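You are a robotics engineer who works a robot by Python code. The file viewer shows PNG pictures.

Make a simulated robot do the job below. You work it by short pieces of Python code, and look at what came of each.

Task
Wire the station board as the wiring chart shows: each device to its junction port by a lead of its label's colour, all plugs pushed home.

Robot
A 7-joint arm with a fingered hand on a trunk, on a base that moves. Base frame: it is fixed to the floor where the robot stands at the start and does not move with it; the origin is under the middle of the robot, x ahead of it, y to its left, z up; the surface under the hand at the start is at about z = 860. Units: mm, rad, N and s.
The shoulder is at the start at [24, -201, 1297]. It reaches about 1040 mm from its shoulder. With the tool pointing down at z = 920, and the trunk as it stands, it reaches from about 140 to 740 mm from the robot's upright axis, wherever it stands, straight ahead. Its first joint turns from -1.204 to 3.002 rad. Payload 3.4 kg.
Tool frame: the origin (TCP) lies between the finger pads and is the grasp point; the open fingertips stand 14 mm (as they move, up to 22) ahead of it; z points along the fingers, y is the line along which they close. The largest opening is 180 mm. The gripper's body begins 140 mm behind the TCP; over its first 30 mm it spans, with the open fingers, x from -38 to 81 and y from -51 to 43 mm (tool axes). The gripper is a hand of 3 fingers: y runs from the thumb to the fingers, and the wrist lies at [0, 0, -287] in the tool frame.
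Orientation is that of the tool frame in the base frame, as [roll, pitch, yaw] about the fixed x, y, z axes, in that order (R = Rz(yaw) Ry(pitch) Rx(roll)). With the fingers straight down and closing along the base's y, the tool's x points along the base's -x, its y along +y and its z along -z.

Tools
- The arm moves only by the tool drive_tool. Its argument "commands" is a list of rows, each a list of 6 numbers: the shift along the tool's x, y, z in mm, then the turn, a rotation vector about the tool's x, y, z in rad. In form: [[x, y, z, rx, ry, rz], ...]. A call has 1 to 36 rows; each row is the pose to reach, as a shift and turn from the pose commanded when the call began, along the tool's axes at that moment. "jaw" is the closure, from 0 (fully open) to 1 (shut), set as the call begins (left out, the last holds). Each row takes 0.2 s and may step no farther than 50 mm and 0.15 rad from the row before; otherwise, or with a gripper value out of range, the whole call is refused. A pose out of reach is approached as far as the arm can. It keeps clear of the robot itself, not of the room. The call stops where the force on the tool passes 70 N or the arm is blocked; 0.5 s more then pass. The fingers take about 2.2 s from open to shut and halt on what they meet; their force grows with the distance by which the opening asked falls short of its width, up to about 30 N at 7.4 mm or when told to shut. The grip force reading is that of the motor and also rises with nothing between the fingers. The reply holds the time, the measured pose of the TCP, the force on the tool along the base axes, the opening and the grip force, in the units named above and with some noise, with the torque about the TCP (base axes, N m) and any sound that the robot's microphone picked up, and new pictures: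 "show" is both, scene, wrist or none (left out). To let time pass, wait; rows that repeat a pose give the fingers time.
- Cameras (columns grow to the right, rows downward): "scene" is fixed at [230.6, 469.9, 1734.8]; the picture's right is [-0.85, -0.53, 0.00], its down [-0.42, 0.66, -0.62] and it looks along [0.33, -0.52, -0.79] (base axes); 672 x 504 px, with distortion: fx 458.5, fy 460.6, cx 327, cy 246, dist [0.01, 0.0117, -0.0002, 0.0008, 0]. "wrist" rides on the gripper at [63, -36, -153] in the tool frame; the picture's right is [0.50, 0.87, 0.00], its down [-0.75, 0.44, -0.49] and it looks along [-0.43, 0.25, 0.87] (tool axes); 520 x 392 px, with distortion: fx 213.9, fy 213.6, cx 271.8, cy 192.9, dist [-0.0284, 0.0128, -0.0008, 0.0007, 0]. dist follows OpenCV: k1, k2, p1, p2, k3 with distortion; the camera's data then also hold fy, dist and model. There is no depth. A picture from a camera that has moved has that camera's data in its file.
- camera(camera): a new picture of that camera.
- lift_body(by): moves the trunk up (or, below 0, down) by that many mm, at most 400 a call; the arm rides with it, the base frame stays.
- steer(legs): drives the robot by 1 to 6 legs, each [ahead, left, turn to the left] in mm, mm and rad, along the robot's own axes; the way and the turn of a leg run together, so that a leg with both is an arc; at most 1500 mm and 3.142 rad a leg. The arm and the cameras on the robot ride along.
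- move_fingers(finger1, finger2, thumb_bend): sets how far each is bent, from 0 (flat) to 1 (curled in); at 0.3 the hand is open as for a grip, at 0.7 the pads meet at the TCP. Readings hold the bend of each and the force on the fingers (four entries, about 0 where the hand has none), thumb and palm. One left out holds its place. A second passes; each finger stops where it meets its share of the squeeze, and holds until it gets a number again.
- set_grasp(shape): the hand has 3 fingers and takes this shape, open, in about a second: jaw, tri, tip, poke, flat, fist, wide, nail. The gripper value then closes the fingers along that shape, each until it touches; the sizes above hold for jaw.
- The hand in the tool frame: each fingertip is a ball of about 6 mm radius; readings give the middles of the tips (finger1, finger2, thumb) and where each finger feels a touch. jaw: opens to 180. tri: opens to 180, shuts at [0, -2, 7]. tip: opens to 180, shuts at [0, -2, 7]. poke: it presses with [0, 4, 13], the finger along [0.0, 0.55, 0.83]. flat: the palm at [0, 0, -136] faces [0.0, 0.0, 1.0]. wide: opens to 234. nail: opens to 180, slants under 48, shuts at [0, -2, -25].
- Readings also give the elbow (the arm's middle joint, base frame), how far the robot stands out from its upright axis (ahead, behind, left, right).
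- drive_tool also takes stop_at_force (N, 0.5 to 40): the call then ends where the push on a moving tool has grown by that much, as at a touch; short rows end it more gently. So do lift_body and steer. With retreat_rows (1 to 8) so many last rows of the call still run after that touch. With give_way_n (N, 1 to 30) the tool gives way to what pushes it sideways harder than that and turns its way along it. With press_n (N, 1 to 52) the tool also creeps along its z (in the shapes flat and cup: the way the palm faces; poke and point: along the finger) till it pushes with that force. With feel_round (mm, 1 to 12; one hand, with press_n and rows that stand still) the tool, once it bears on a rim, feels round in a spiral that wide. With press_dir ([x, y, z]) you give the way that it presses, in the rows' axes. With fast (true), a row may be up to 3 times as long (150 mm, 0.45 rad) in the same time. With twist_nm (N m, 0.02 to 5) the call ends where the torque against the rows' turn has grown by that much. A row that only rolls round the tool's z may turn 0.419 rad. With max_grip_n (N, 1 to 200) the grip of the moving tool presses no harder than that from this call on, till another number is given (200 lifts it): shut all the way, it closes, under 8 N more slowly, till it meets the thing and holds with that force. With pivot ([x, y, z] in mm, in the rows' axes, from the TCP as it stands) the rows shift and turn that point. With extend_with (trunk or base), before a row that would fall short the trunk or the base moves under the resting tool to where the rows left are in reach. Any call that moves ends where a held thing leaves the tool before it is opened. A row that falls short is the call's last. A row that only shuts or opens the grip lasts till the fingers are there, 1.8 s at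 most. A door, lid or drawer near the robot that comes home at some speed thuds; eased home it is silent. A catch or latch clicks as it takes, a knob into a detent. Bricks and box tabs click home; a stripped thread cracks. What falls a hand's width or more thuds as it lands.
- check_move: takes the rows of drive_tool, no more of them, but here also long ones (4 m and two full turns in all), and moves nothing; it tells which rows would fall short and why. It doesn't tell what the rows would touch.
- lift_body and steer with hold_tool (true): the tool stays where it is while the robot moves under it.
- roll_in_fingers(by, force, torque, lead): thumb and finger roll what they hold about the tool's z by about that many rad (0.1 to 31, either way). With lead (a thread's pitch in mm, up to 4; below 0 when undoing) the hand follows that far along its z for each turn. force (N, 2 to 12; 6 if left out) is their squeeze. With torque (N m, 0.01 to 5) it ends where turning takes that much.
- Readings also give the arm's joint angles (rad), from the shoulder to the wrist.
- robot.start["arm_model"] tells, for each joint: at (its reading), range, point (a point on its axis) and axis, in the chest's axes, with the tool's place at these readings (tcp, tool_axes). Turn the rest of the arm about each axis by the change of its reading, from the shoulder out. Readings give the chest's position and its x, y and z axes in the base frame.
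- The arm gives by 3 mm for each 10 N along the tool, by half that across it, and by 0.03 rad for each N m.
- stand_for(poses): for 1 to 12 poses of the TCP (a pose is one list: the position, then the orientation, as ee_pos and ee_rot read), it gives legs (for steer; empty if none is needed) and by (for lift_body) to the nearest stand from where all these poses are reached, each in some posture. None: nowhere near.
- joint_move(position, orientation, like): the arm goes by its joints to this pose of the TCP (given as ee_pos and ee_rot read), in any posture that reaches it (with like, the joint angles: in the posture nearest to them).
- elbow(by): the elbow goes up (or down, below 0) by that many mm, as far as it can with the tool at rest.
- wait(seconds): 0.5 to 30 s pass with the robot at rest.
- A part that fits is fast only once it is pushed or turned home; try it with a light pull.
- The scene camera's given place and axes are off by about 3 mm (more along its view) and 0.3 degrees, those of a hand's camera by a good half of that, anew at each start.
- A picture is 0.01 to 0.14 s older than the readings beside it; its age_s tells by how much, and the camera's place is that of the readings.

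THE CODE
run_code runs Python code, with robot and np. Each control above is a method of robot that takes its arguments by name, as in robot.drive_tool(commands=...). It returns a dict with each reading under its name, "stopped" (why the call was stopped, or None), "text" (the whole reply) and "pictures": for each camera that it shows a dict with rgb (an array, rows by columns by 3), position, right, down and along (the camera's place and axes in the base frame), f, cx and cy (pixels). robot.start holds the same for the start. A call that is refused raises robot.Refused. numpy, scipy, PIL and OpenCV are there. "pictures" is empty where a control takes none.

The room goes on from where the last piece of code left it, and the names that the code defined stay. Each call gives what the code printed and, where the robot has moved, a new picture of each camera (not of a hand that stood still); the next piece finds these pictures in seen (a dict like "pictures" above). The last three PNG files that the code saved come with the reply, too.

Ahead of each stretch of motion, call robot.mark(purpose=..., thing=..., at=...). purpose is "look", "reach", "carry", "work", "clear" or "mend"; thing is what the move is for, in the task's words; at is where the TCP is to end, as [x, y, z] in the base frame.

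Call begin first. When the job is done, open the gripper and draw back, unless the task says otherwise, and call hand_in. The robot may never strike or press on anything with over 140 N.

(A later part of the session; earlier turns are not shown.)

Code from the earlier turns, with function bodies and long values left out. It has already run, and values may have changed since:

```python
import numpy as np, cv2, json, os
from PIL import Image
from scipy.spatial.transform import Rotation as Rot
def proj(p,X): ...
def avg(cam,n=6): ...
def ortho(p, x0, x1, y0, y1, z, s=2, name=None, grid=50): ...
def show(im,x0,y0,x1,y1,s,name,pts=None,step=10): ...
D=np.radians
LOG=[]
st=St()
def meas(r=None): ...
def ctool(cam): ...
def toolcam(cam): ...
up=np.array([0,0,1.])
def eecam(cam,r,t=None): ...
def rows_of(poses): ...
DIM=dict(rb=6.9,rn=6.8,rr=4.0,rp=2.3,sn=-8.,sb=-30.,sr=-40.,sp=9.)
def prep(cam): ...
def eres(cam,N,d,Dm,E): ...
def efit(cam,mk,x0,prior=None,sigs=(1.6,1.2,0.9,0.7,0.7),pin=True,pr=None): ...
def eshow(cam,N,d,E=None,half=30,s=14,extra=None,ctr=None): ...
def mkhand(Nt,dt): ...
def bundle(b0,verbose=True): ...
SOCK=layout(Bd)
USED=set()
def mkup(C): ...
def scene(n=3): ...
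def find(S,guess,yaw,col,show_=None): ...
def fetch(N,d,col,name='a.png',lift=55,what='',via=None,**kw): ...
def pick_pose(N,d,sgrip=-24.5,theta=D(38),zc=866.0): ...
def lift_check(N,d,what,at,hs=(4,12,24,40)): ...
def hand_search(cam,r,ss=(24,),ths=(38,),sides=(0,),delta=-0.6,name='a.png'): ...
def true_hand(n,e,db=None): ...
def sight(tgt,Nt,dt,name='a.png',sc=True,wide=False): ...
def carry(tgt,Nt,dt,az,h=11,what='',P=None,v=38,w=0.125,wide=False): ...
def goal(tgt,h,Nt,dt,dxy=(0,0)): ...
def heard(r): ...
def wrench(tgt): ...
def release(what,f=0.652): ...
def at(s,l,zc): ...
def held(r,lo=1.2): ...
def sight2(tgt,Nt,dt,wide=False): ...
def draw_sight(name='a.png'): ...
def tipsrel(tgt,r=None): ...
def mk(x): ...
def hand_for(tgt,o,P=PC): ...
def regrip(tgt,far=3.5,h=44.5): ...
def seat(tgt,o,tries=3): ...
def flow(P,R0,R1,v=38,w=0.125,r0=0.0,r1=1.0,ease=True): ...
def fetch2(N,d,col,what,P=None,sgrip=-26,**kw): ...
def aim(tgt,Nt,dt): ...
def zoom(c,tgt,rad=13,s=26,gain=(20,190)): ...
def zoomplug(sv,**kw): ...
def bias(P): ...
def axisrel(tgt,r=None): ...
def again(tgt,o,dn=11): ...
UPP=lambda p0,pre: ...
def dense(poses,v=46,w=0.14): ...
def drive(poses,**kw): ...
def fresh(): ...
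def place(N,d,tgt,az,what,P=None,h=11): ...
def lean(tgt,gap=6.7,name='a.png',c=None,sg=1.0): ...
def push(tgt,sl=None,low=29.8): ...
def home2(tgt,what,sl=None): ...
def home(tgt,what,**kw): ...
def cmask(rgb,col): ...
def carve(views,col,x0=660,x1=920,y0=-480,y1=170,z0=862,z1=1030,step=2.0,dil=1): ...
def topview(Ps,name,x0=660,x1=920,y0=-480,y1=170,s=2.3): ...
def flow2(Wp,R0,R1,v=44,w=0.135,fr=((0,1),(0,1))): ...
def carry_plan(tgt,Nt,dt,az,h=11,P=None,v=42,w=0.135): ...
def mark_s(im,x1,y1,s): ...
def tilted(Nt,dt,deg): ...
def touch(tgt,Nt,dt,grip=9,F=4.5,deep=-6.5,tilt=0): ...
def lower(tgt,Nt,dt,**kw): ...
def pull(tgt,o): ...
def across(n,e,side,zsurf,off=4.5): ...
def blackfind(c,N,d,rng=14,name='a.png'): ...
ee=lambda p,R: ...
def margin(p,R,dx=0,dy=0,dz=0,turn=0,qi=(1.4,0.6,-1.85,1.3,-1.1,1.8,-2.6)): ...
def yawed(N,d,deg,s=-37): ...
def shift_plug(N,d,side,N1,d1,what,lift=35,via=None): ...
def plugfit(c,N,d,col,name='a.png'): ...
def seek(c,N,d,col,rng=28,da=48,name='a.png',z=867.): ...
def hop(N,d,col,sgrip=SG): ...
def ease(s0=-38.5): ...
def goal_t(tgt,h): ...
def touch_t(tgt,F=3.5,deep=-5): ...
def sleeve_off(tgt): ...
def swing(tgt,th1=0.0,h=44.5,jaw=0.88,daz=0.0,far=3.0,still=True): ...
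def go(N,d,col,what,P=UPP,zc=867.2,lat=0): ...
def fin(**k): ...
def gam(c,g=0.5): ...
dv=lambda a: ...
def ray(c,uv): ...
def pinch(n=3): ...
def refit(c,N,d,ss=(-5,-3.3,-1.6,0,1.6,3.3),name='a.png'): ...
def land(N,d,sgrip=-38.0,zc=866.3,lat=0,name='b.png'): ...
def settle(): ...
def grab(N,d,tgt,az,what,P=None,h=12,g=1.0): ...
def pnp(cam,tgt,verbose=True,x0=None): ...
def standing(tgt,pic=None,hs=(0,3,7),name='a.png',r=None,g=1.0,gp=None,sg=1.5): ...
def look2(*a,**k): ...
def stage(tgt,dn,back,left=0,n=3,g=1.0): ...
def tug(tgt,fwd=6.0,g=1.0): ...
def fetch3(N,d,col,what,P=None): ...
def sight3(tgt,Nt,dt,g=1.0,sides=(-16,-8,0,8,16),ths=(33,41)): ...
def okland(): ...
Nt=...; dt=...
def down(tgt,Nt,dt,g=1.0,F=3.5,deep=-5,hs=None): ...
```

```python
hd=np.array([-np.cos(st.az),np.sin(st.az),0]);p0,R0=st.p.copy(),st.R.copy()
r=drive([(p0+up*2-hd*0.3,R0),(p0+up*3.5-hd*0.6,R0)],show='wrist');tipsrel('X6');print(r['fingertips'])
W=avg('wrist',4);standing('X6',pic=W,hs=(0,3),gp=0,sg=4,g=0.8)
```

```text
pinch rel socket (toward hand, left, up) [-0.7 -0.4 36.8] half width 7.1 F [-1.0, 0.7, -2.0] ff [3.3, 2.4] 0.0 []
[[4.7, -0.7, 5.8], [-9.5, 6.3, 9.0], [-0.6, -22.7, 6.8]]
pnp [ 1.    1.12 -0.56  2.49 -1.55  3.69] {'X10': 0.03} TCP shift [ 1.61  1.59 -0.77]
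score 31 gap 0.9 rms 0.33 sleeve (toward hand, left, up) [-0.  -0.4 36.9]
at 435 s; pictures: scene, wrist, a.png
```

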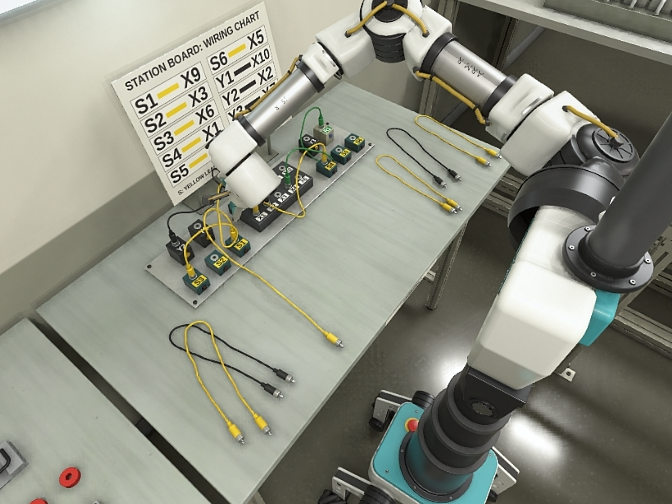

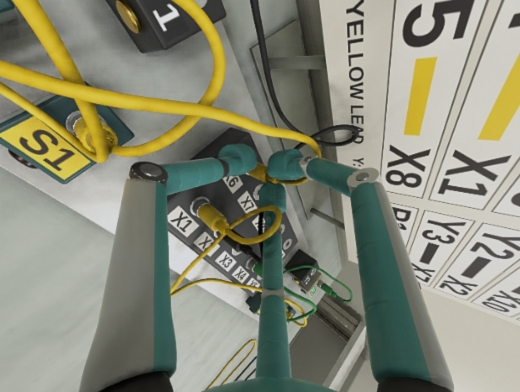

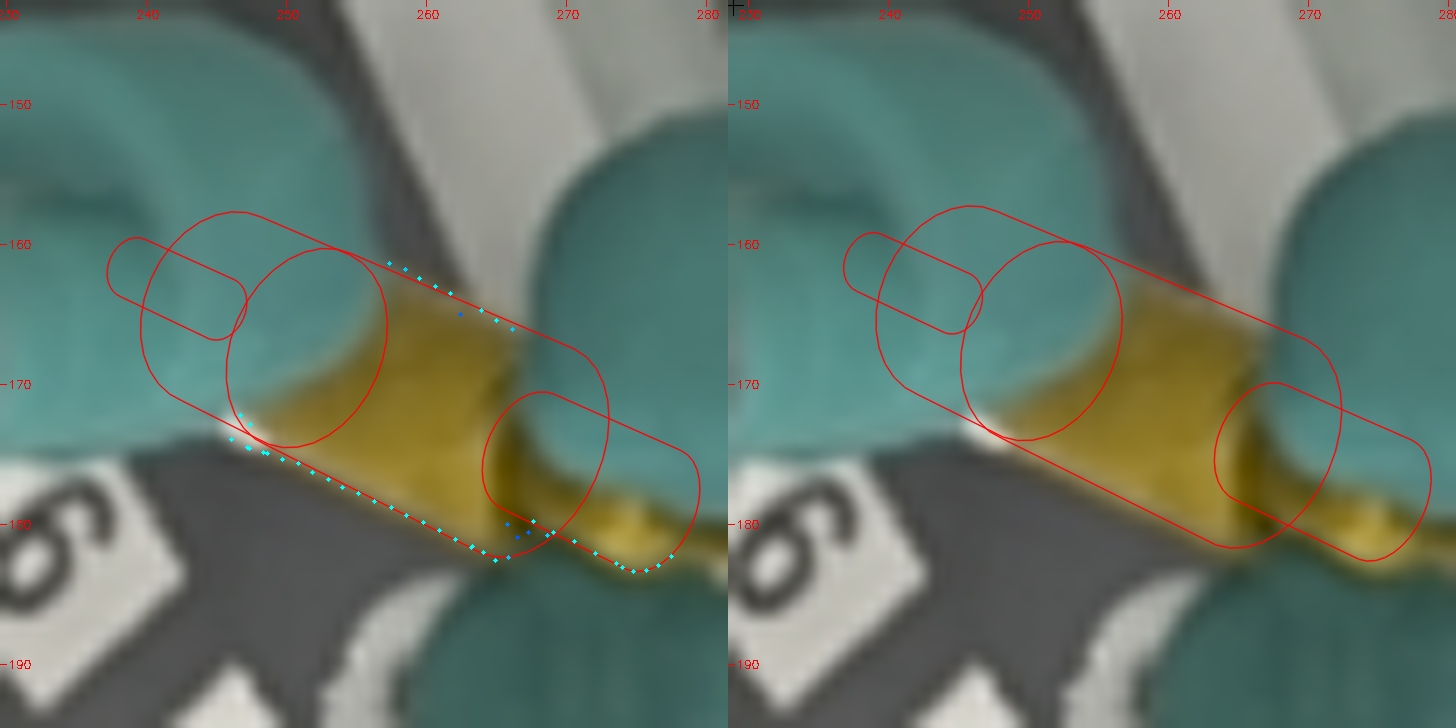

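```python
USED.add('X6')
N,d=seek(scene(2),*L4a,'y',rng=14,da=20,name=None)
release('yellow plug in X6',0.662)
fresh();standing('X6',hs=(0,3),gp=0,sg=4,g=0.8,name='c.png')
N,d=fetch3(N,d,'y','loose plug of the yellow lead from S1',P=lambda p,pre:[p-st.R[:,2]*100+up*75,pre+[90,-30,190]])
```

```text
plug [438.3  95.9 867. ] yaw -7.9 match 34 rms 0.31 n=144 moved [-0.4  0.1]
open [[12.0, 6.3, 7.0], [-11.7, 8.0, 6.9], [-0.6, -22.7, 6.8]] [0.1, 0.0, 0.0, 0.0, 0.0, 0.0]
pnp [ 1.52  1.82 -0.72  3.25 -2.07  3.44] {'X7': 0.13, 'X10': 0.13} TCP shift [ 2.15  2.36 -1.  ]
score 42 gap 0.8 rms 0.29 sleeve (toward hand, left, up) [-0.1  1.1 36.7]
hover 440.7 None [493.5, 98.6, 898.6] [-1.0, 0.5, 0.1] q [1.361, 0.281, -1.866, 1.239, -0.876, 1.618, -2.145]
plug [436.3  92.8 867. ] yaw -5.3 match 36 rms 0.40 n=96 moved [-2.  -3.1]
plug [438.8  93.5 867. ] yaw -7.0 score 63 rms 0.33 n=104 moved [2.5 0.7] others [('62', -0.2), ('61', -0.3), ('58', 0.7), ('50', 2.8), ('47', 3.5)]
at 441 s; pictures: scene, wrist, c.png, a.png
```

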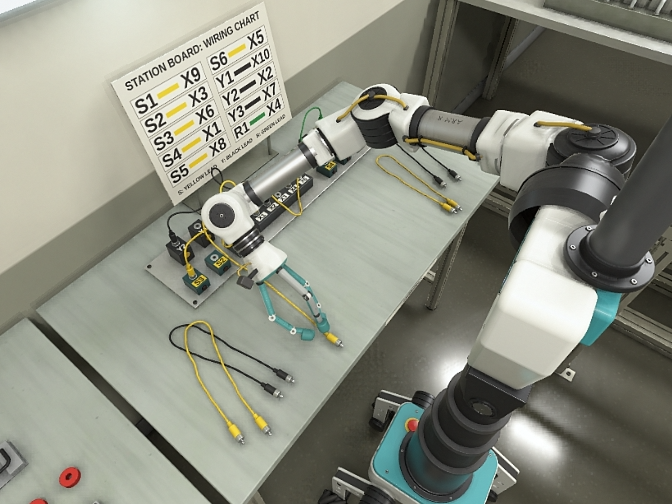

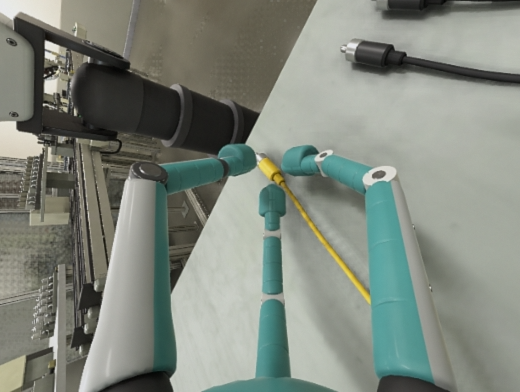

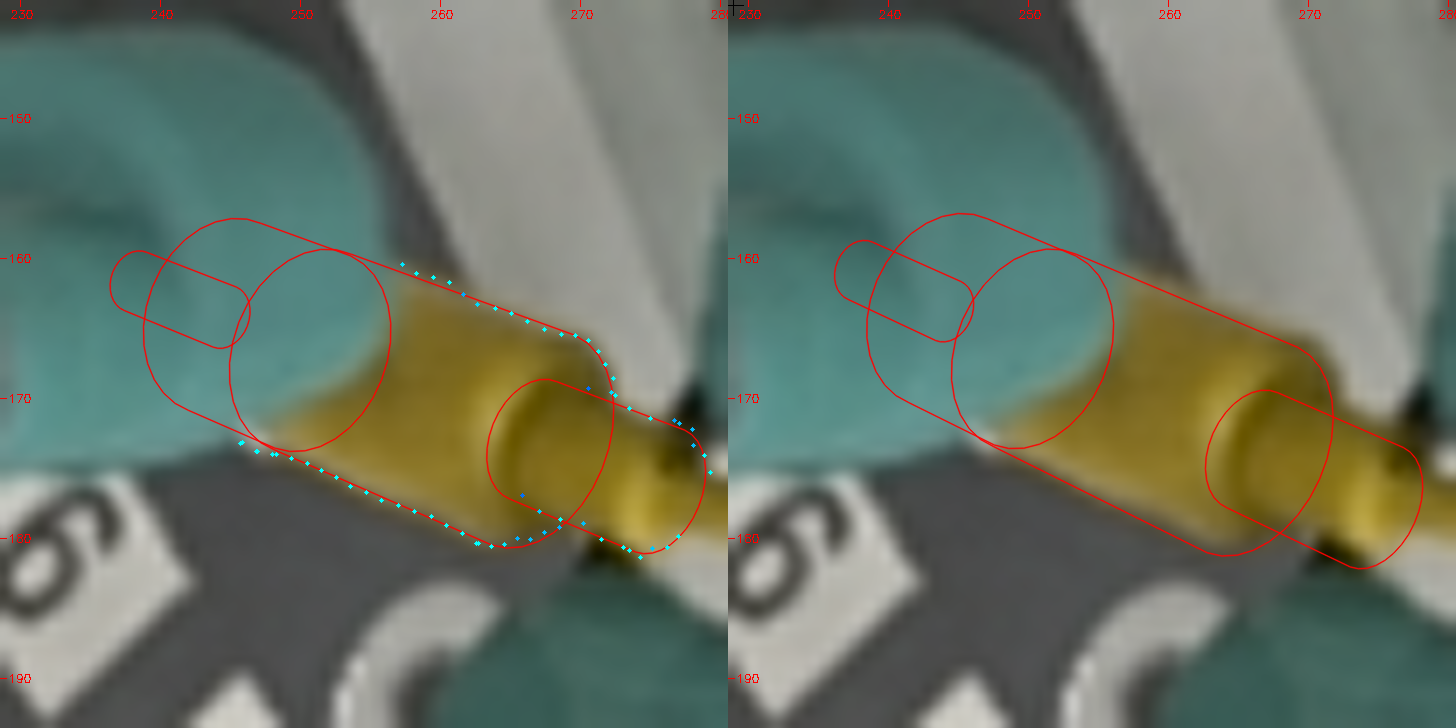

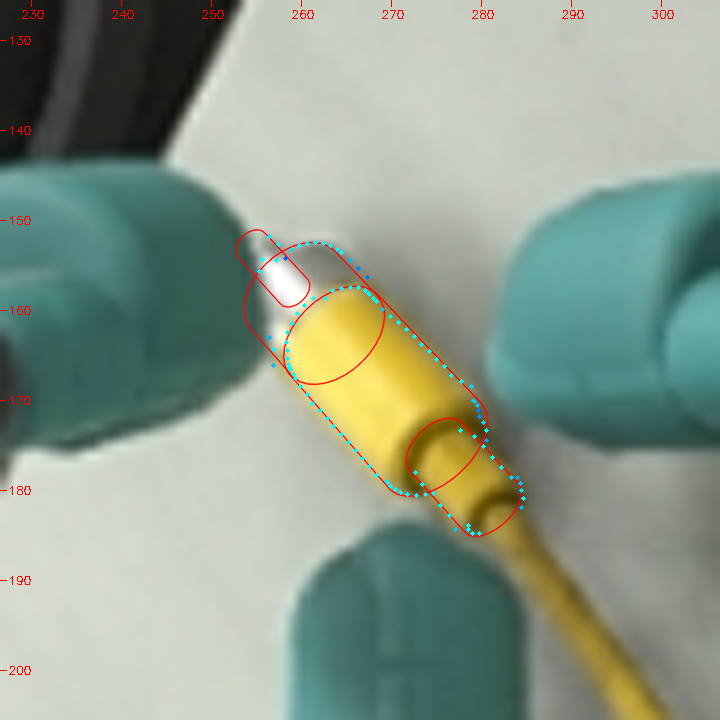

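```python
N,d=land(N,d,zc=865.4)
Nt=None
if okland():
    P=dict(via=[(520,72,955),(640,-45,1035),(778,-165,1035)],fr=((0,.03,.88,1),(0,0,1,1)))
    Nt,dt=grab(N,d,'X9',D(36),'loose plug of the yellow lead from S1, to X9',P=P)
    show(scene(2)['rgb'].astype(np.uint8),160,130,340,300,6,'c.png')
```

```text
landed 442.1 [477.3, 89.1, 876.3] [0.5, 0.0, 1.0] [0.3, 0.4] [[10.6, 9.6, 13.8], [-11.6, 9.5, 15.3], None]
plug [437.8  93.7 867. ] yaw -6.7 score 57 rms 0.32 n=92 moved [-1.   0.1] others [('57', -0.1), ('57', 0.1), ('55', 0.5), ('37', -4.3)]
tips in plug frame [[-38.7, 12.7, 0.3], [-38.4, -13.1, -0.4], [-20.5, -0.3, 23.0]]
settled [478.1, 89.5, 877.0] [-0.1, 0.1, 4.7] [2.4, 2.9]
   444.5 [0.69, 0.68, 0.63] [4.3, 4.7] [[8.1, 5.2, 8.0], [-9.1, 4.6, 7.9]] [[3.8, 5.6, 9.5], [-4.8, 6.3, 10.0], None] z [867.1 867.8] Fz 2.68
half width 8.6 centre -0.5 tips z [867.1 867.8] landing z 867.0
expected side 1
carried 448.3 None [821.3, -201.5, 959.5] ff [3.3, 3.3, 0.0, 0.1, 0.0, 0.1] [[7.7, 6.3, 7.7], [-8.9, 8.7, 9.1], [-0.6, -22.7, 6.8]] [[4.0, 7.8, 8.0], [-3.8, 6.8, 8.8], None] q [1.868, 0.635, -2.096, 1.648, -2.065, 1.272, -1.401]
score 38 N [ -7.25 -11.73  41.3 ] theta 29.3 side -10.0 tip [ -8.98 -16.55  49.89] off x 0.0 n -0.7 s -38.7 rms 0.34 n=66
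score 36 N [ -4.65 -17.23  38.44] theta 38.7 side -5.6 tip [ -5.63 -23.46  46.21] off x -0.2 n -0.5 s -39.1 rms 0.30 n=63
score 36 N [ -4.64 -17.3   38.36] theta 38.8 side -5.6 tip [ -5.62 -23.54  46.11] off x -0.2 n -0.5 s -39.1 rms 0.30 n=62
pnp [ 0.67  1.63 -0.23  3.55 -1.47  2.53] {'X3': 0.08, 'X8': 0.07, 'X9': 0.04, 'Y3': 0.11} TCP shift [ 1.12  2.14 -0.58]
tip - socket [  2.5 -13.9   9.2] pin dir [ 0.01 -0.24 -0.97] 2.7 s
at 448 s; pictures: scene, wrist, b.png, a.png, c.png
```

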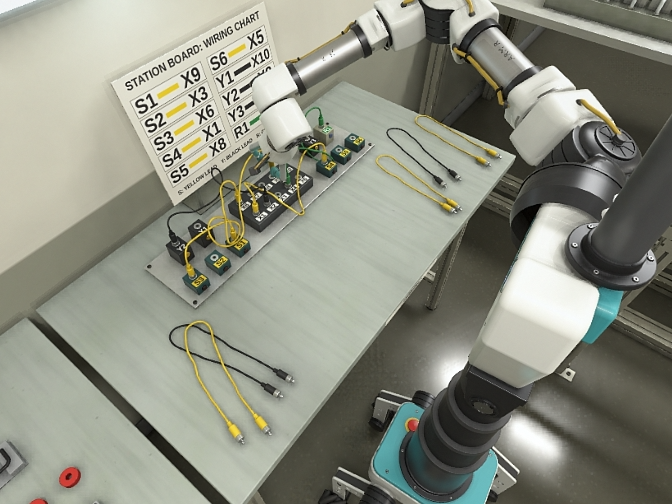

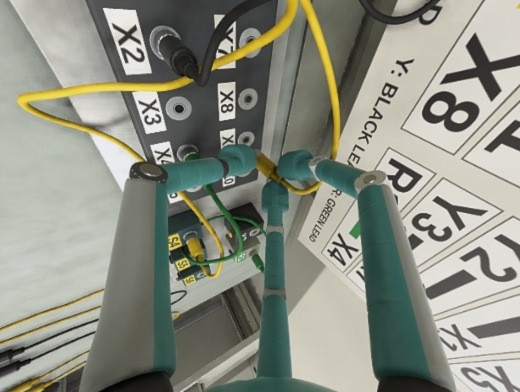

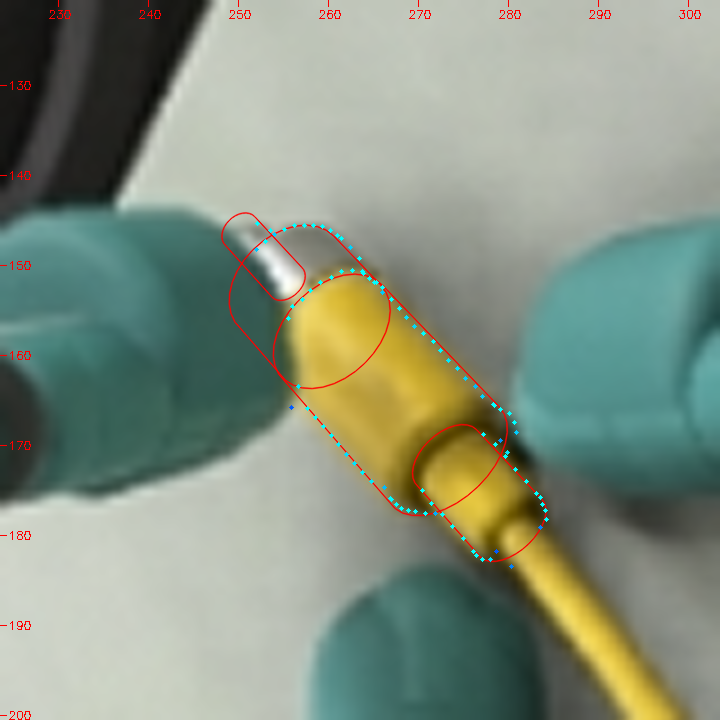

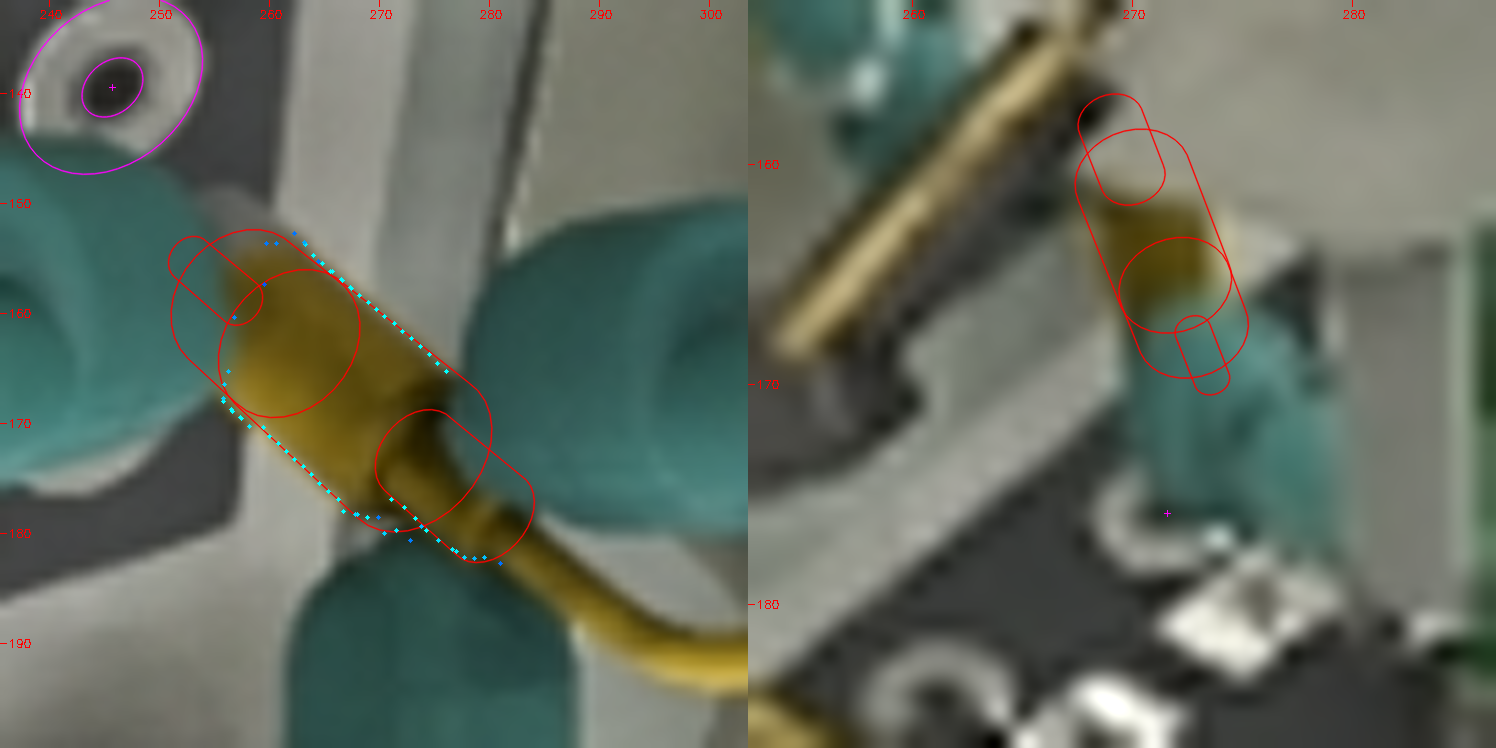

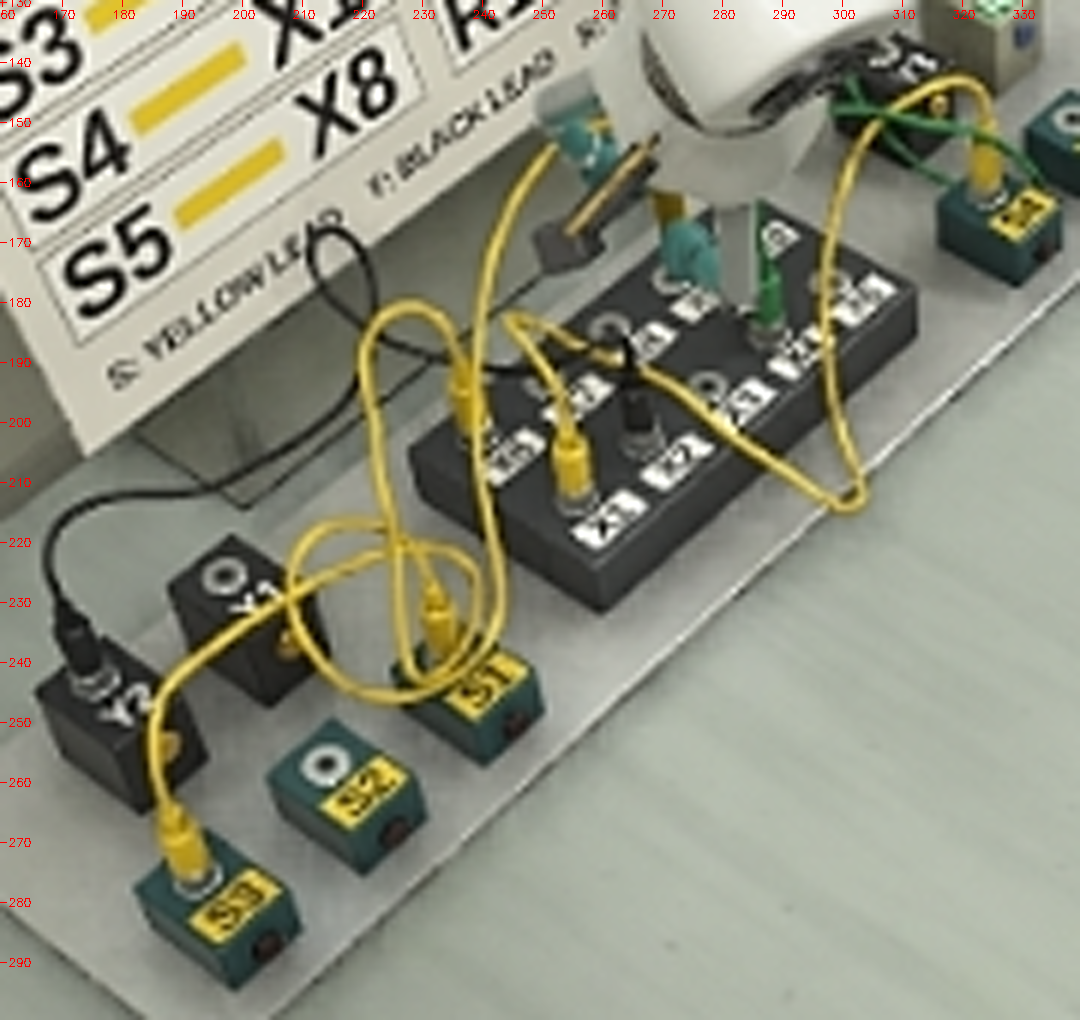

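```python
def colscore(c,n,e,col):
    """agreement of the colours just in front of and behind the seam between body and nut"""
    im=c['rgb'].astype(float);v=c['position']-n;a=v-(v@e)*e;a/=np.linalg.norm(a);b=np.cross(e,a);sc=0
    for ss,sg in (((-11,-12.5,-14,-16),1),((-7.5,-6,-4.5,-3),-1)):
        P=np.array([n+e*s+6.6*(np.cos(t)*a+np.sin(t)*b) for s in ss for t in np.linspace(-1.15,1.15,11)]);u=proj(c,P).astype(np.float32)
        q=cv2.remap(im.astype(np.float32),u[:,:1],u[:,1:],cv2.INTER_LINEAR)[:,0];r_,g_,b_=q.T;teal=(g_-r_>12)&(b_-r_>4)
        m=np.clip(((np.minimum(r_,g_)-b_)/(q.max(1)+10)-0.2)/0.2,0,1)*2-1 if col=='y' else np.clip((st.kthr-q.mean(1))/12,-1,1)
        sc+=(sg*m*~teal).sum()
    return sc
st.col='y';st.kthr=110
def hand_search(cam,r,ss=(24,),ths=(38,),sides=(0,),delta=-0.6,name='a.png'):
    P=np.mean(r['fingertips'][:2],0);tc=toolcam(cam);pr=prep(tc);best=[]
    for s0 in ss:
      for th in ths:
        for sd in sides:
            e0=np.array([np.sin(D(sd)),-np.cos(D(sd))*np.sin(D(th)),np.cos(D(sd))*np.cos(D(th))]);mk=mkhand(P+e0*s0,e0)
            def prior(x):
                n,e=mk(x);nn=np.cross(e,[1.,0,0]);nn/=np.linalg.norm(nn);v=n-P;a=v-(v@e)*e
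                return 0.6*np.array([a[0]/0.5,(a@nn-delta)/0.7,x[2]/6.0,x[3]/8,x[4]/8])
            (n,e),x,E,rms=efit(tc,mk,np.zeros(5),prior=prior,sigs=(2.0,1.4,1.0,0.7),pin=False,pr=pr)
            res=np.abs(eres(tc,n,e,DIM,E))/np.sqrt(E[3]);cs=colscore(tc,n,e,st.col) if st.col=='y' else 0
            best.append(((E[3]*np.exp(-(res/0.45)**2)).sum()+0.25*cs,n,e,E,rms,cs))
    best.sort(key=lambda b:-b[0])
    for sc,n,e,E,rms,cs in best[:3]:
        nn=np.cross(e,[1.,0,0]);v=n-P;a=v-(v@e)*e
        print('score %.0f (colour %.0f) N'%(sc,cs),n,'theta %.1f side %.1f'%(np.degrees(np.arctan2(-e[1],e[2])),np.degrees(np.arcsin(e[0]))),'tip',n+e*DIM['sp'],'off x %.1f n %.1f s %.1f'%(a[0],a@nn,-v@e),'rms %.2f n=%d'%(rms,len(E[0])))
    sc,n,e,E,rms,cs=best[0]
    if name:Image.fromarray(eshow(tc,n,e,E,half=30,s=14)).save(name)
    return n,e,E
fresh();st.r['pictures']['scene']=scene(2)
Nt,dt=sight3('X9',Nt,dt,sides=(-8,-3),ths=(33,38,42,46));draw_sight('a.png')
```

```text
score 43 (colour 34) N [ -4.72 -17.11  38.56] theta 38.5 side -5.7 tip [ -5.71 -23.3   46.35] off x -0.2 n -0.5 s -39.1 rms 0.29 n=64
score 43 (colour 34) N [ -4.71 -17.13  38.52] theta 38.5 side -5.7 tip [ -5.7  -23.33  46.31] off x -0.2 n -0.5 s -39.1 rms 0.29 n=64
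score 43 (colour 34) N [ -4.7  -17.14  38.52] theta 38.5 side -5.7 tip [ -5.69 -23.34  46.3 ] off x -0.2 n -0.5 s -39.1 rms 0.29 n=64
pnp [ 0.71  1.65 -0.23  3.61 -1.41  2.46] {'X3': 0.09, 'X8': 0.07, 'X9': 0.04, 'Y3': 0.13} TCP shift [ 1.15  2.16 -0.58]
tip - socket [-1.9 -7.   7.7] pin dir [-0.08 -0.1  -0.99] 2.3 s
at 448 s; pictures: a.png
```

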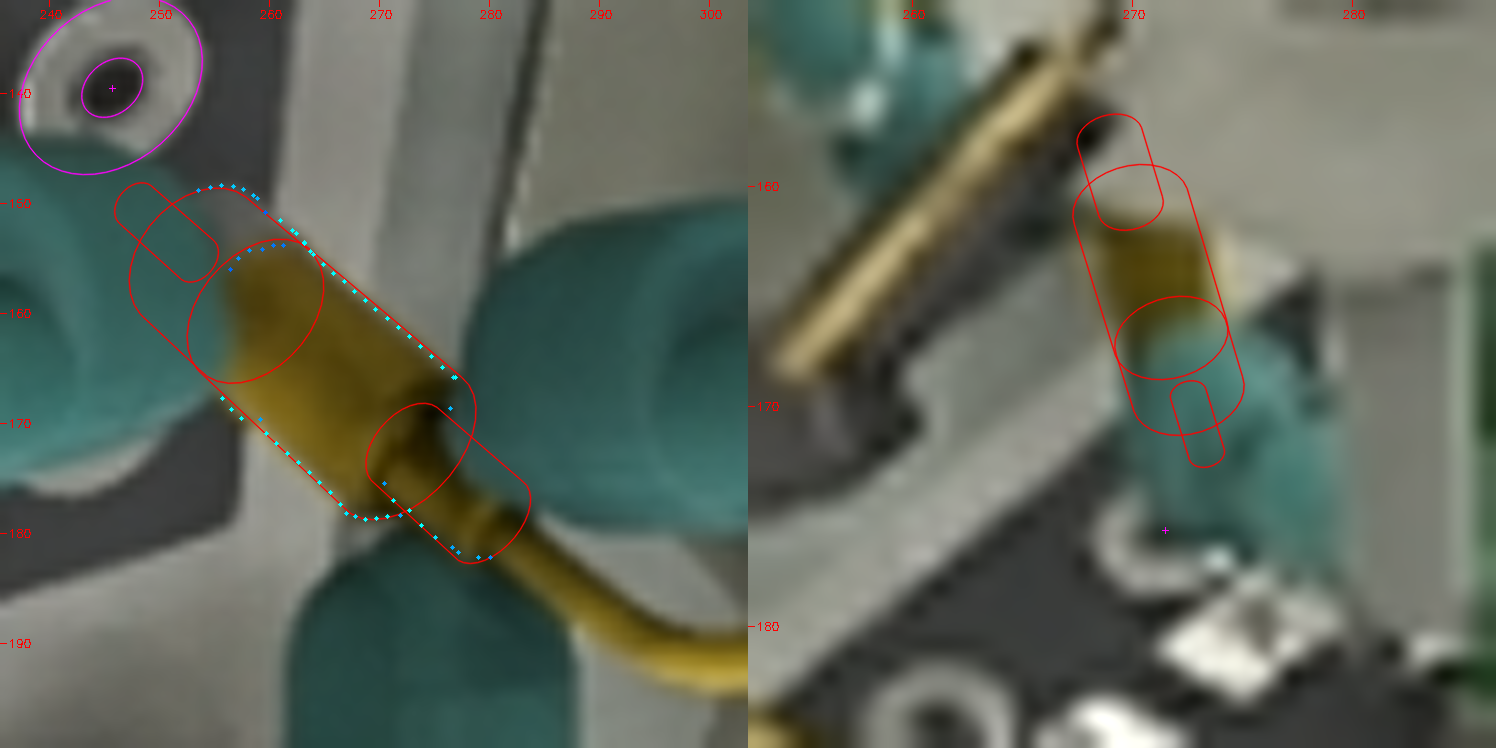

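```python
def press(tgt,g=1.0):
    robot.mark(purpose='work',thing='press the plug home in '+tgt,at=[float(v) for v in st.p-up*14])
    o=st.o;o=stage(tgt,9.0,float(np.clip(1.8-0.8*o[0],0.5,4.5)),left=float(np.clip(-0.4*(o[1]+st.sl[1]),-2.5,2.5)),g=g)
    for dn,b0 in ((8.5,2.2),(5,1.5)):
        if st.snap:break
        if not held(st.r,1.5) or st.r['force'][2]>16 or st.r['force'][2]<3 or abs(o[0])>4.2 or abs(o[1])>3.8 or o[2]>42.5:print('CHECK');return False
        o=stage(tgt,dn,float(np.clip(b0-0.55*o[0],0.2,3.5)),left=float(np.clip(-0.3*(o[1]+st.sl[1]),-1.5,1.5)),n=4 if dn>6 else 3,g=g)
    if not st.snap:print('NO SNAP');return False
    if st.r['force'][2]<8: stage(tgt,3.5,1.0,g=g)
    return True
def tug(tgt,fwd=None,g=1.0):
    R0=st.R.copy();p0=st.p.copy();hd=np.array([-np.cos(st.az),np.sin(st.az),0]);F=max(st.r['force'][2],0)
    q=p0+up*(F*0.72+7.5)-hd*(fwd or F*0.4+2.0)
    robot.mark(purpose='work',thing='light pull on the plug in '+tgt,at=[float(v) for v in q])
    r=drive([(p0+(q-p0)*np.array([a,a,b]),R0) for a,b in ((.4,.3),(.85,.62),(1,.86),(1,1))],show='wrist');tipsrel(tgt)
    gp,sl=standing(tgt,hs=(0,3),g=g,gp=0,sg=4,name='c.png');return gp
def inhole(): return np.linalg.norm(st.tip2[:2])<2.3 and st.tip2[2]<-0.9 and np.linalg.norm(st.sl[:2])<3.6 and st.r['force'][2]>1.2
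r=down('X9',Nt,dt,g=0.8)
if r and inhole() and press('X9',g=0.8): tug('X9',g=0.8)
```

```text
touched 450.2 None [820.2, -197.5, 950.3] F [-1.1, 0.5, 2.1] ff [3.4, 3.5, 0.1, 0.0, 0.1, 0.0] [[7.5, 6.6, 7.4], [-8.9, 8.7, 9.1], [-0.6, -22.7, 6.8]]
tip - socket by the readings [-0.2  0.8 -1.9] []
   pinch rel socket (toward hand, left, up) [-0.2  0.4 47.7] half width 8.2 F [-1.1, 0.5, 2.1] ff [3.4, 3.5] 0.1 []
score 49 (colour 23) N [ -5.2  -18.53  35.8 ] theta 42.8 side -6.9 tip [ -6.41 -25.28  43.08] off x 0.1 n -0.5 s -38.3 rms 0.22 n=64
score 48 (colour 27) N [ -5.5  -17.51  36.53] theta 40.9 side -7.4 tip [ -6.79 -24.01  44.02] off x 0.1 n -0.5 s -38.2 rms 0.27 n=61
score 47 (colour 23) N [ -4.94 -18.55  35.78] theta 42.7 side -6.5 tip [ -6.08 -25.29  43.09] off x 0.1 n -0.6 s -38.2 rms 0.30 n=64
pnp [ 0.96  2.04 -0.56  5.19 -1.82  2.12] {'X3': 0.02, 'X8': 0.06, 'X10': 0.07} TCP shift [ 1.41  2.69 -1.1 ]
by the picture: tip (toward hand, left, up) [ 4.5  1.  -1.2] sleeve [ 0.8  1.3 44.6]
at 450 s; pictures: scene, wrist, b.png
```

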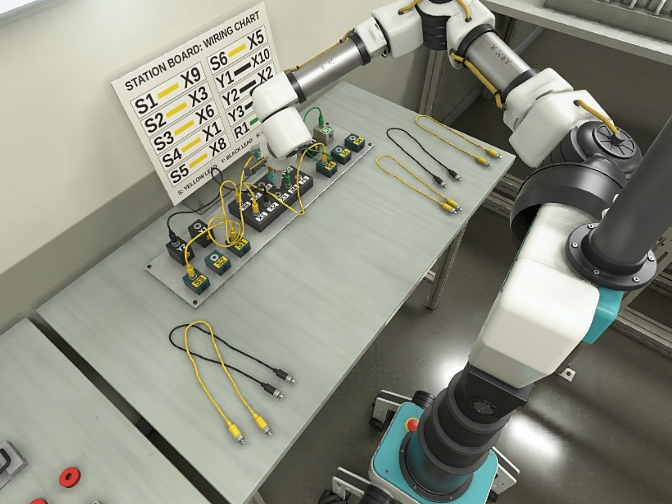

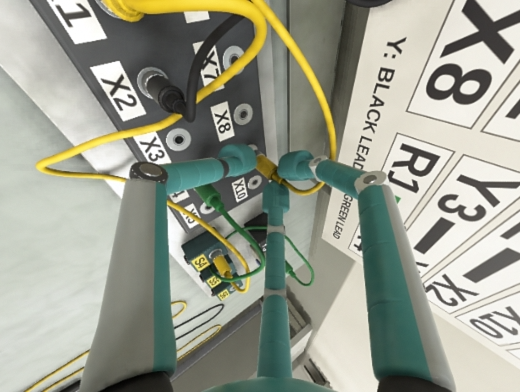

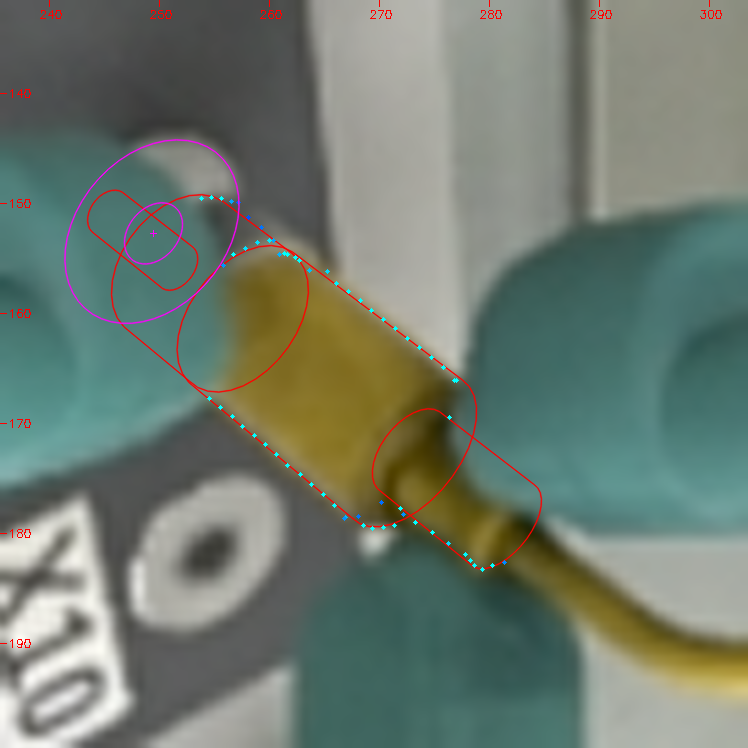

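```python
W=avg('wrist',6);cam=eecam(W,st.r);c,o,EE=pnp(cam,'X9',x0=st.x0);M=SOCK['X9']
hd=np.array([-np.cos(st.az),np.sin(st.az),0]);B=np.array([hd,np.cross(up,-hd),up]).T
n,e,E=hand_search(gam(cam,0.8),st.r,ss=(38.5,),ths=(37,40,43),sides=(-8,-5),name=None);p,R=ctool(c);n2,_=true_hand(n,e)
print('tip',((p+R@(n2+e*DIM['sp'])-M)@B).round(1),'nut',((p+R@n2-M)@B).round(1),'sleeve',((p+R@(n2-e*36)-M)@B).round(1))
standing('X9',pic=W,hs=(6.7,),gp=6.7,g=0.7)
S=scene(5);a=eshow(gam(S,0.7),M+up*6.7,-up,None,half=14,s=26);b=eshow(gam(S,0.7),p+R@n2,R@e,None,half=14,s=26);Image.fromarray(np.hstack([a,b])).save('b.png')
print([ (L['time'],L['force']) for L in LOG[-3:]])
```

```text
pnp [ 0.96  2.05 -0.55  5.17 -1.82  2.13] {'X3': 0.03, 'X8': 0.06, 'X10': 0.07} TCP shift [ 1.41  2.7  -1.09]
score 48 (colour 24) N [ -5.2  -18.29  36.08] theta 42.2 side -6.9 tip [ -6.4  -24.95  43.44] off x 0.1 n -0.5 s -38.3 rms 0.26 n=64
score 48 (colour 23) N [ -5.19 -18.48  35.78] theta 42.8 side -6.9 tip [ -6.4  -25.22  43.07] off x 0.1 n -0.5 s -38.2 rms 0.23 n=63
score 48 (colour 29) N [ -5.57 -17.13  36.6 ] theta 40.5 side -7.6 tip [ -6.89 -23.57  44.13] off x 0.1 n -0.4 s -38.0 rms 0.29 n=64
tip [ 4.   1.  -1.3] nut [3.3 1.  8.7] sleeve [ 0.8  1.3 44.6]
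pnp [ 0.96  2.05 -0.55  5.17 -1.82  2.13] {'X3': 0.03, 'X8': 0.06, 'X10': 0.07} TCP shift [ 1.41  2.7  -1.09]
score 39 gap 7.1 rms 0.34 sleeve (toward hand, left, up) [ 2.5  1.7 43. ]
[(444.5, [-0.8, 1.1, 2.4]), (448.3, [0.8, 0.3, 0.0]), (450.2, [-1.1, 0.5, 2.1])]
at 450 s; pictures: a.png, b.png
```

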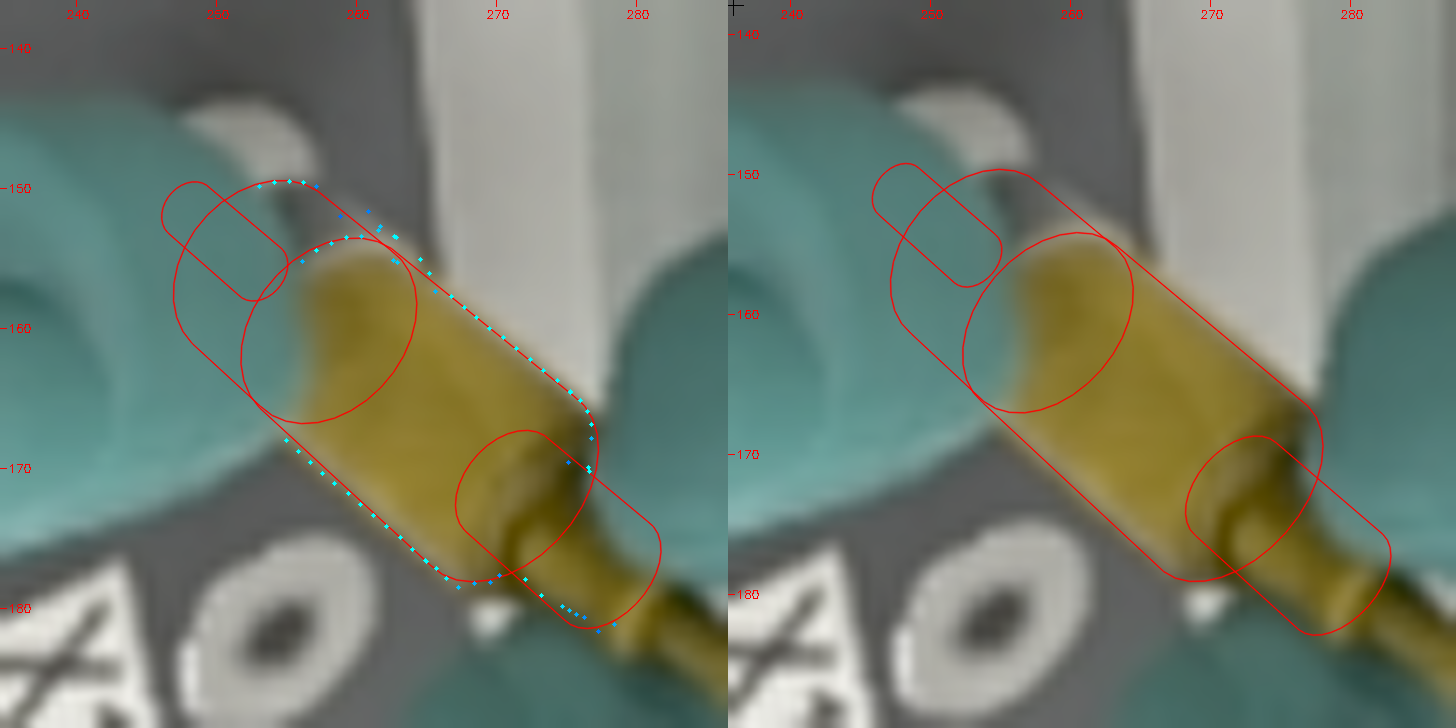

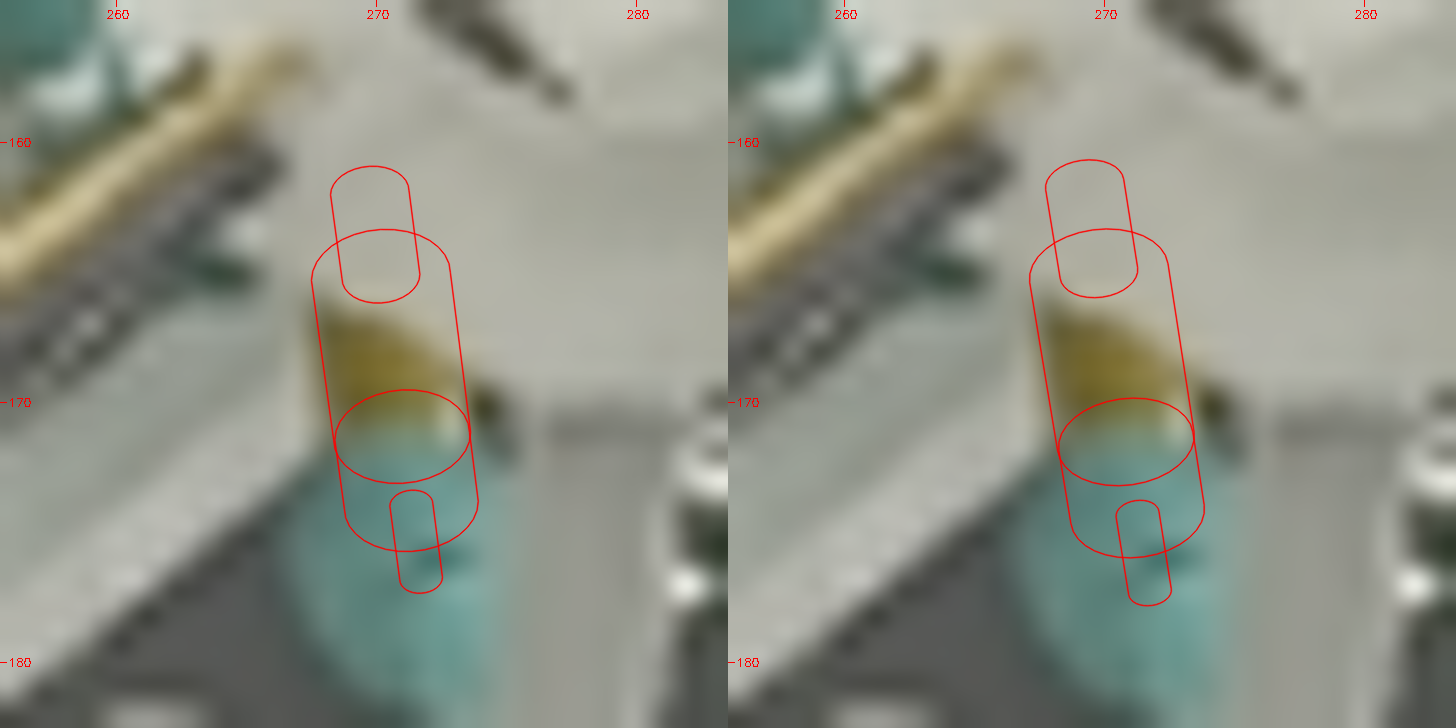

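```python
def nudge(tgt,fwd,left=0,dn=1.0,g=1.0):
    hd=np.array([-np.cos(st.az),np.sin(st.az),0]);lf=np.cross(up,-hd);p0,R0=st.p.copy(),st.R.copy();sh=-hd*fwd+lf*left
    r=drive([(p0+up*4.5+sh*0.3,R0),(p0+up*5.5+sh,R0),(p0+up*3.2+sh,R0),(p0+up*1.2+sh,R0),(p0-up*dn+sh,R0)],show='wrist');print(r['time'],r['ee_pos'],r['fingertips'][:2]);st.o=tipsrel(tgt);return recheck(tgt,g)
def recheck(tgt,g=1.0):
    r=st.r;cam=eecam(avg('wrist',3),r);n,e=st.sv2[3:5];th=np.degrees(np.arctan2(-e[1],e[2]));sd=np.degrees(np.arcsin(e[0]));s0=(n-np.mean(r['fingertips'][:2],0))@e
    n,e,E=hand_search(gam(cam,g),r,ss=(s0,),ths=(th-4,th,th+3),sides=(sd-2,sd+2),name=None)
    c,o,EE=pnp(cam,tgt,x0=st.x0);st.cam=c;p,R=ctool(c);n2,_=true_hand(n,e);st.tip2=p+R@(n2+e*DIM['sp'])-SOCK[tgt]
    hd=np.array([-np.cos(st.az),np.sin(st.az),0]);B=np.array([hd,np.cross(up,-hd),up]).T;st.sl=(p+R@(n2-e*36)-SOCK[tgt])@B
    print('by the picture: tip (toward hand, left, up)',(st.tip2@B).round(1),'sleeve',st.sl.round(1))
    st.sv2=(gam(c,g),p,R,n,e,n2,E,tgt,r);sv,st.sv=st.sv,st.sv2;draw_sight('b.png');st.sv=sv
nudge('X9',2.3,left=-0.6,g=0.8)
```

```text
451.6 [821.7, -199.3, 948.2] [[7.5, 6.6, 7.4], [-8.1, 8.3, 8.6]]
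   pinch rel socket (toward hand, left, up) [-2.2  0.2 45.7] half width 7.8 F [0.4, -0.2, 3.0] ff [3.5, 3.5] 0.1 []
score 51 (colour 32) N [ -5.37 -16.51  36.58] theta 39.1 side -7.7 tip [ -6.71 -22.75  44.27] off x -0.0 n -0.6 s -37.6 rms 0.27 n=66
score 51 (colour 32) N [ -5.37 -16.49  36.59] theta 39.0 side -7.7 tip [ -6.7  -22.73  44.29] off x -0.0 n -0.6 s -37.6 rms 0.27 n=66
score 50 (colour 31) N [ -5.48 -16.5   36.87] theta 38.8 side -7.8 tip [ -6.83 -22.71  44.59] off x -0.1 n -0.6 s -37.9 rms 0.25 n=66
pnp [ 0.28  2.6  -0.24  4.52 -1.25  1.97] {'X3': 0.07, 'X8': 0.05, 'X10': 0.01} TCP shift [ 0.65  3.17 -0.73]
by the picture: tip (toward hand, left, up) [ 0.4 -0.4 -2.3] sleeve [-0.3  0.9 43.6]
at 452 s; pictures: scene, wrist, b.png
```

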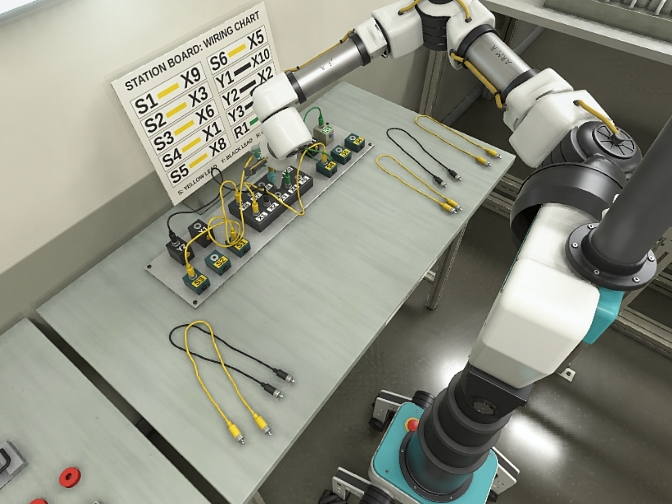

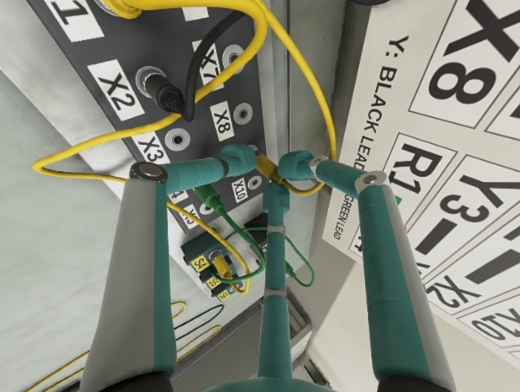

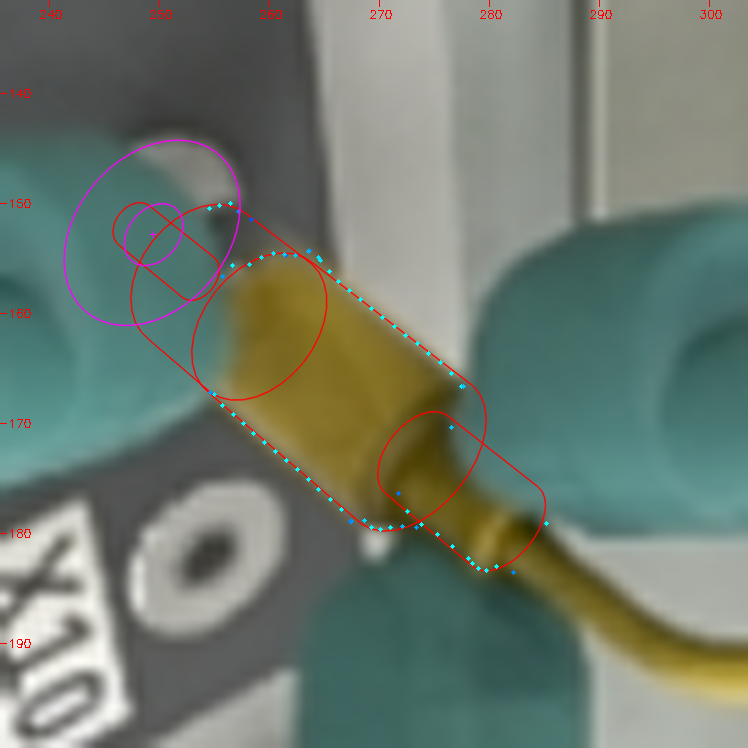

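```python
st.dp=(st.dp+ctool(st.cam)[0]-meas()[0])/2;st.o=tipsrel('X9')
if press('X9',g=0.8): tug('X9',g=0.8)
S=scene(3);ortho(S,300,900,-700,-250,867,s=2,name='s.png');
```

```text
pinch rel socket (toward hand, left, up) [-1.7  0.5 45.6] half width 7.8 F [0.4, -0.2, 3.0] ff [3.5, 3.5] 0.1 []
452.5 None [[7.8, 8.8, 8.5], [-8.5, 12.2, 8.7]]
   pinch rel socket (toward hand, left, up) [-2.5  1.1 39.5] half width 8.2 F [-0.2, -0.3, 8.5] ff [4.7, 5.3] 0.1 []
pnp [-0.3   1.79 -0.16  3.3  -0.4   1.25] {'X8': 0.04, 'X10': 0.08} TCP shift [-0.11  2.2  -0.54]
score 42 gap 4.6 rms 0.37 sleeve (toward hand, left, up) [-1.   1.1 40.5]
453.9 None [[8.4, 10.8, 8.5], [-8.2, 14.7, 8.9]]
   pinch rel socket (toward hand, left, up) [ 1.6  0.6 34.8] half width 8.3 F [0.1, -0.6, 9.2] ff [5.3, 4.8] 0.0 ['heard: snap']
pnp [ 1.15  1.3  -0.59  3.19 -2.34  3.15] {'X7': 0.1, 'X3': 0.08, 'X8': 0.09, 'X9': 0.08, 'X10': 0.12} TCP shift [ 1.78  1.8  -0.86]
score 44 gap 0.5 rms 0.35 sleeve (toward hand, left, up) [-2.1 -0.6 36.4]
   pinch rel socket (toward hand, left, up) [-0.7 -1.4 41. ] half width 8.6 F [-0.6, 0.9, -1.0] ff [1.8, 1.4] 0.0 []
pnp [ 0.5   2.15 -0.97  5.46 -0.8   2.37] {'X10': 0.04} TCP shift [ 0.88  2.84 -1.59]
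score 39 gap 1.1 rms 0.28 sleeve (toward hand, left, up) [ 0.2  0.5 37.1]
at 455 s; pictures: scene, wrist, a.png, c.png, s.png
```

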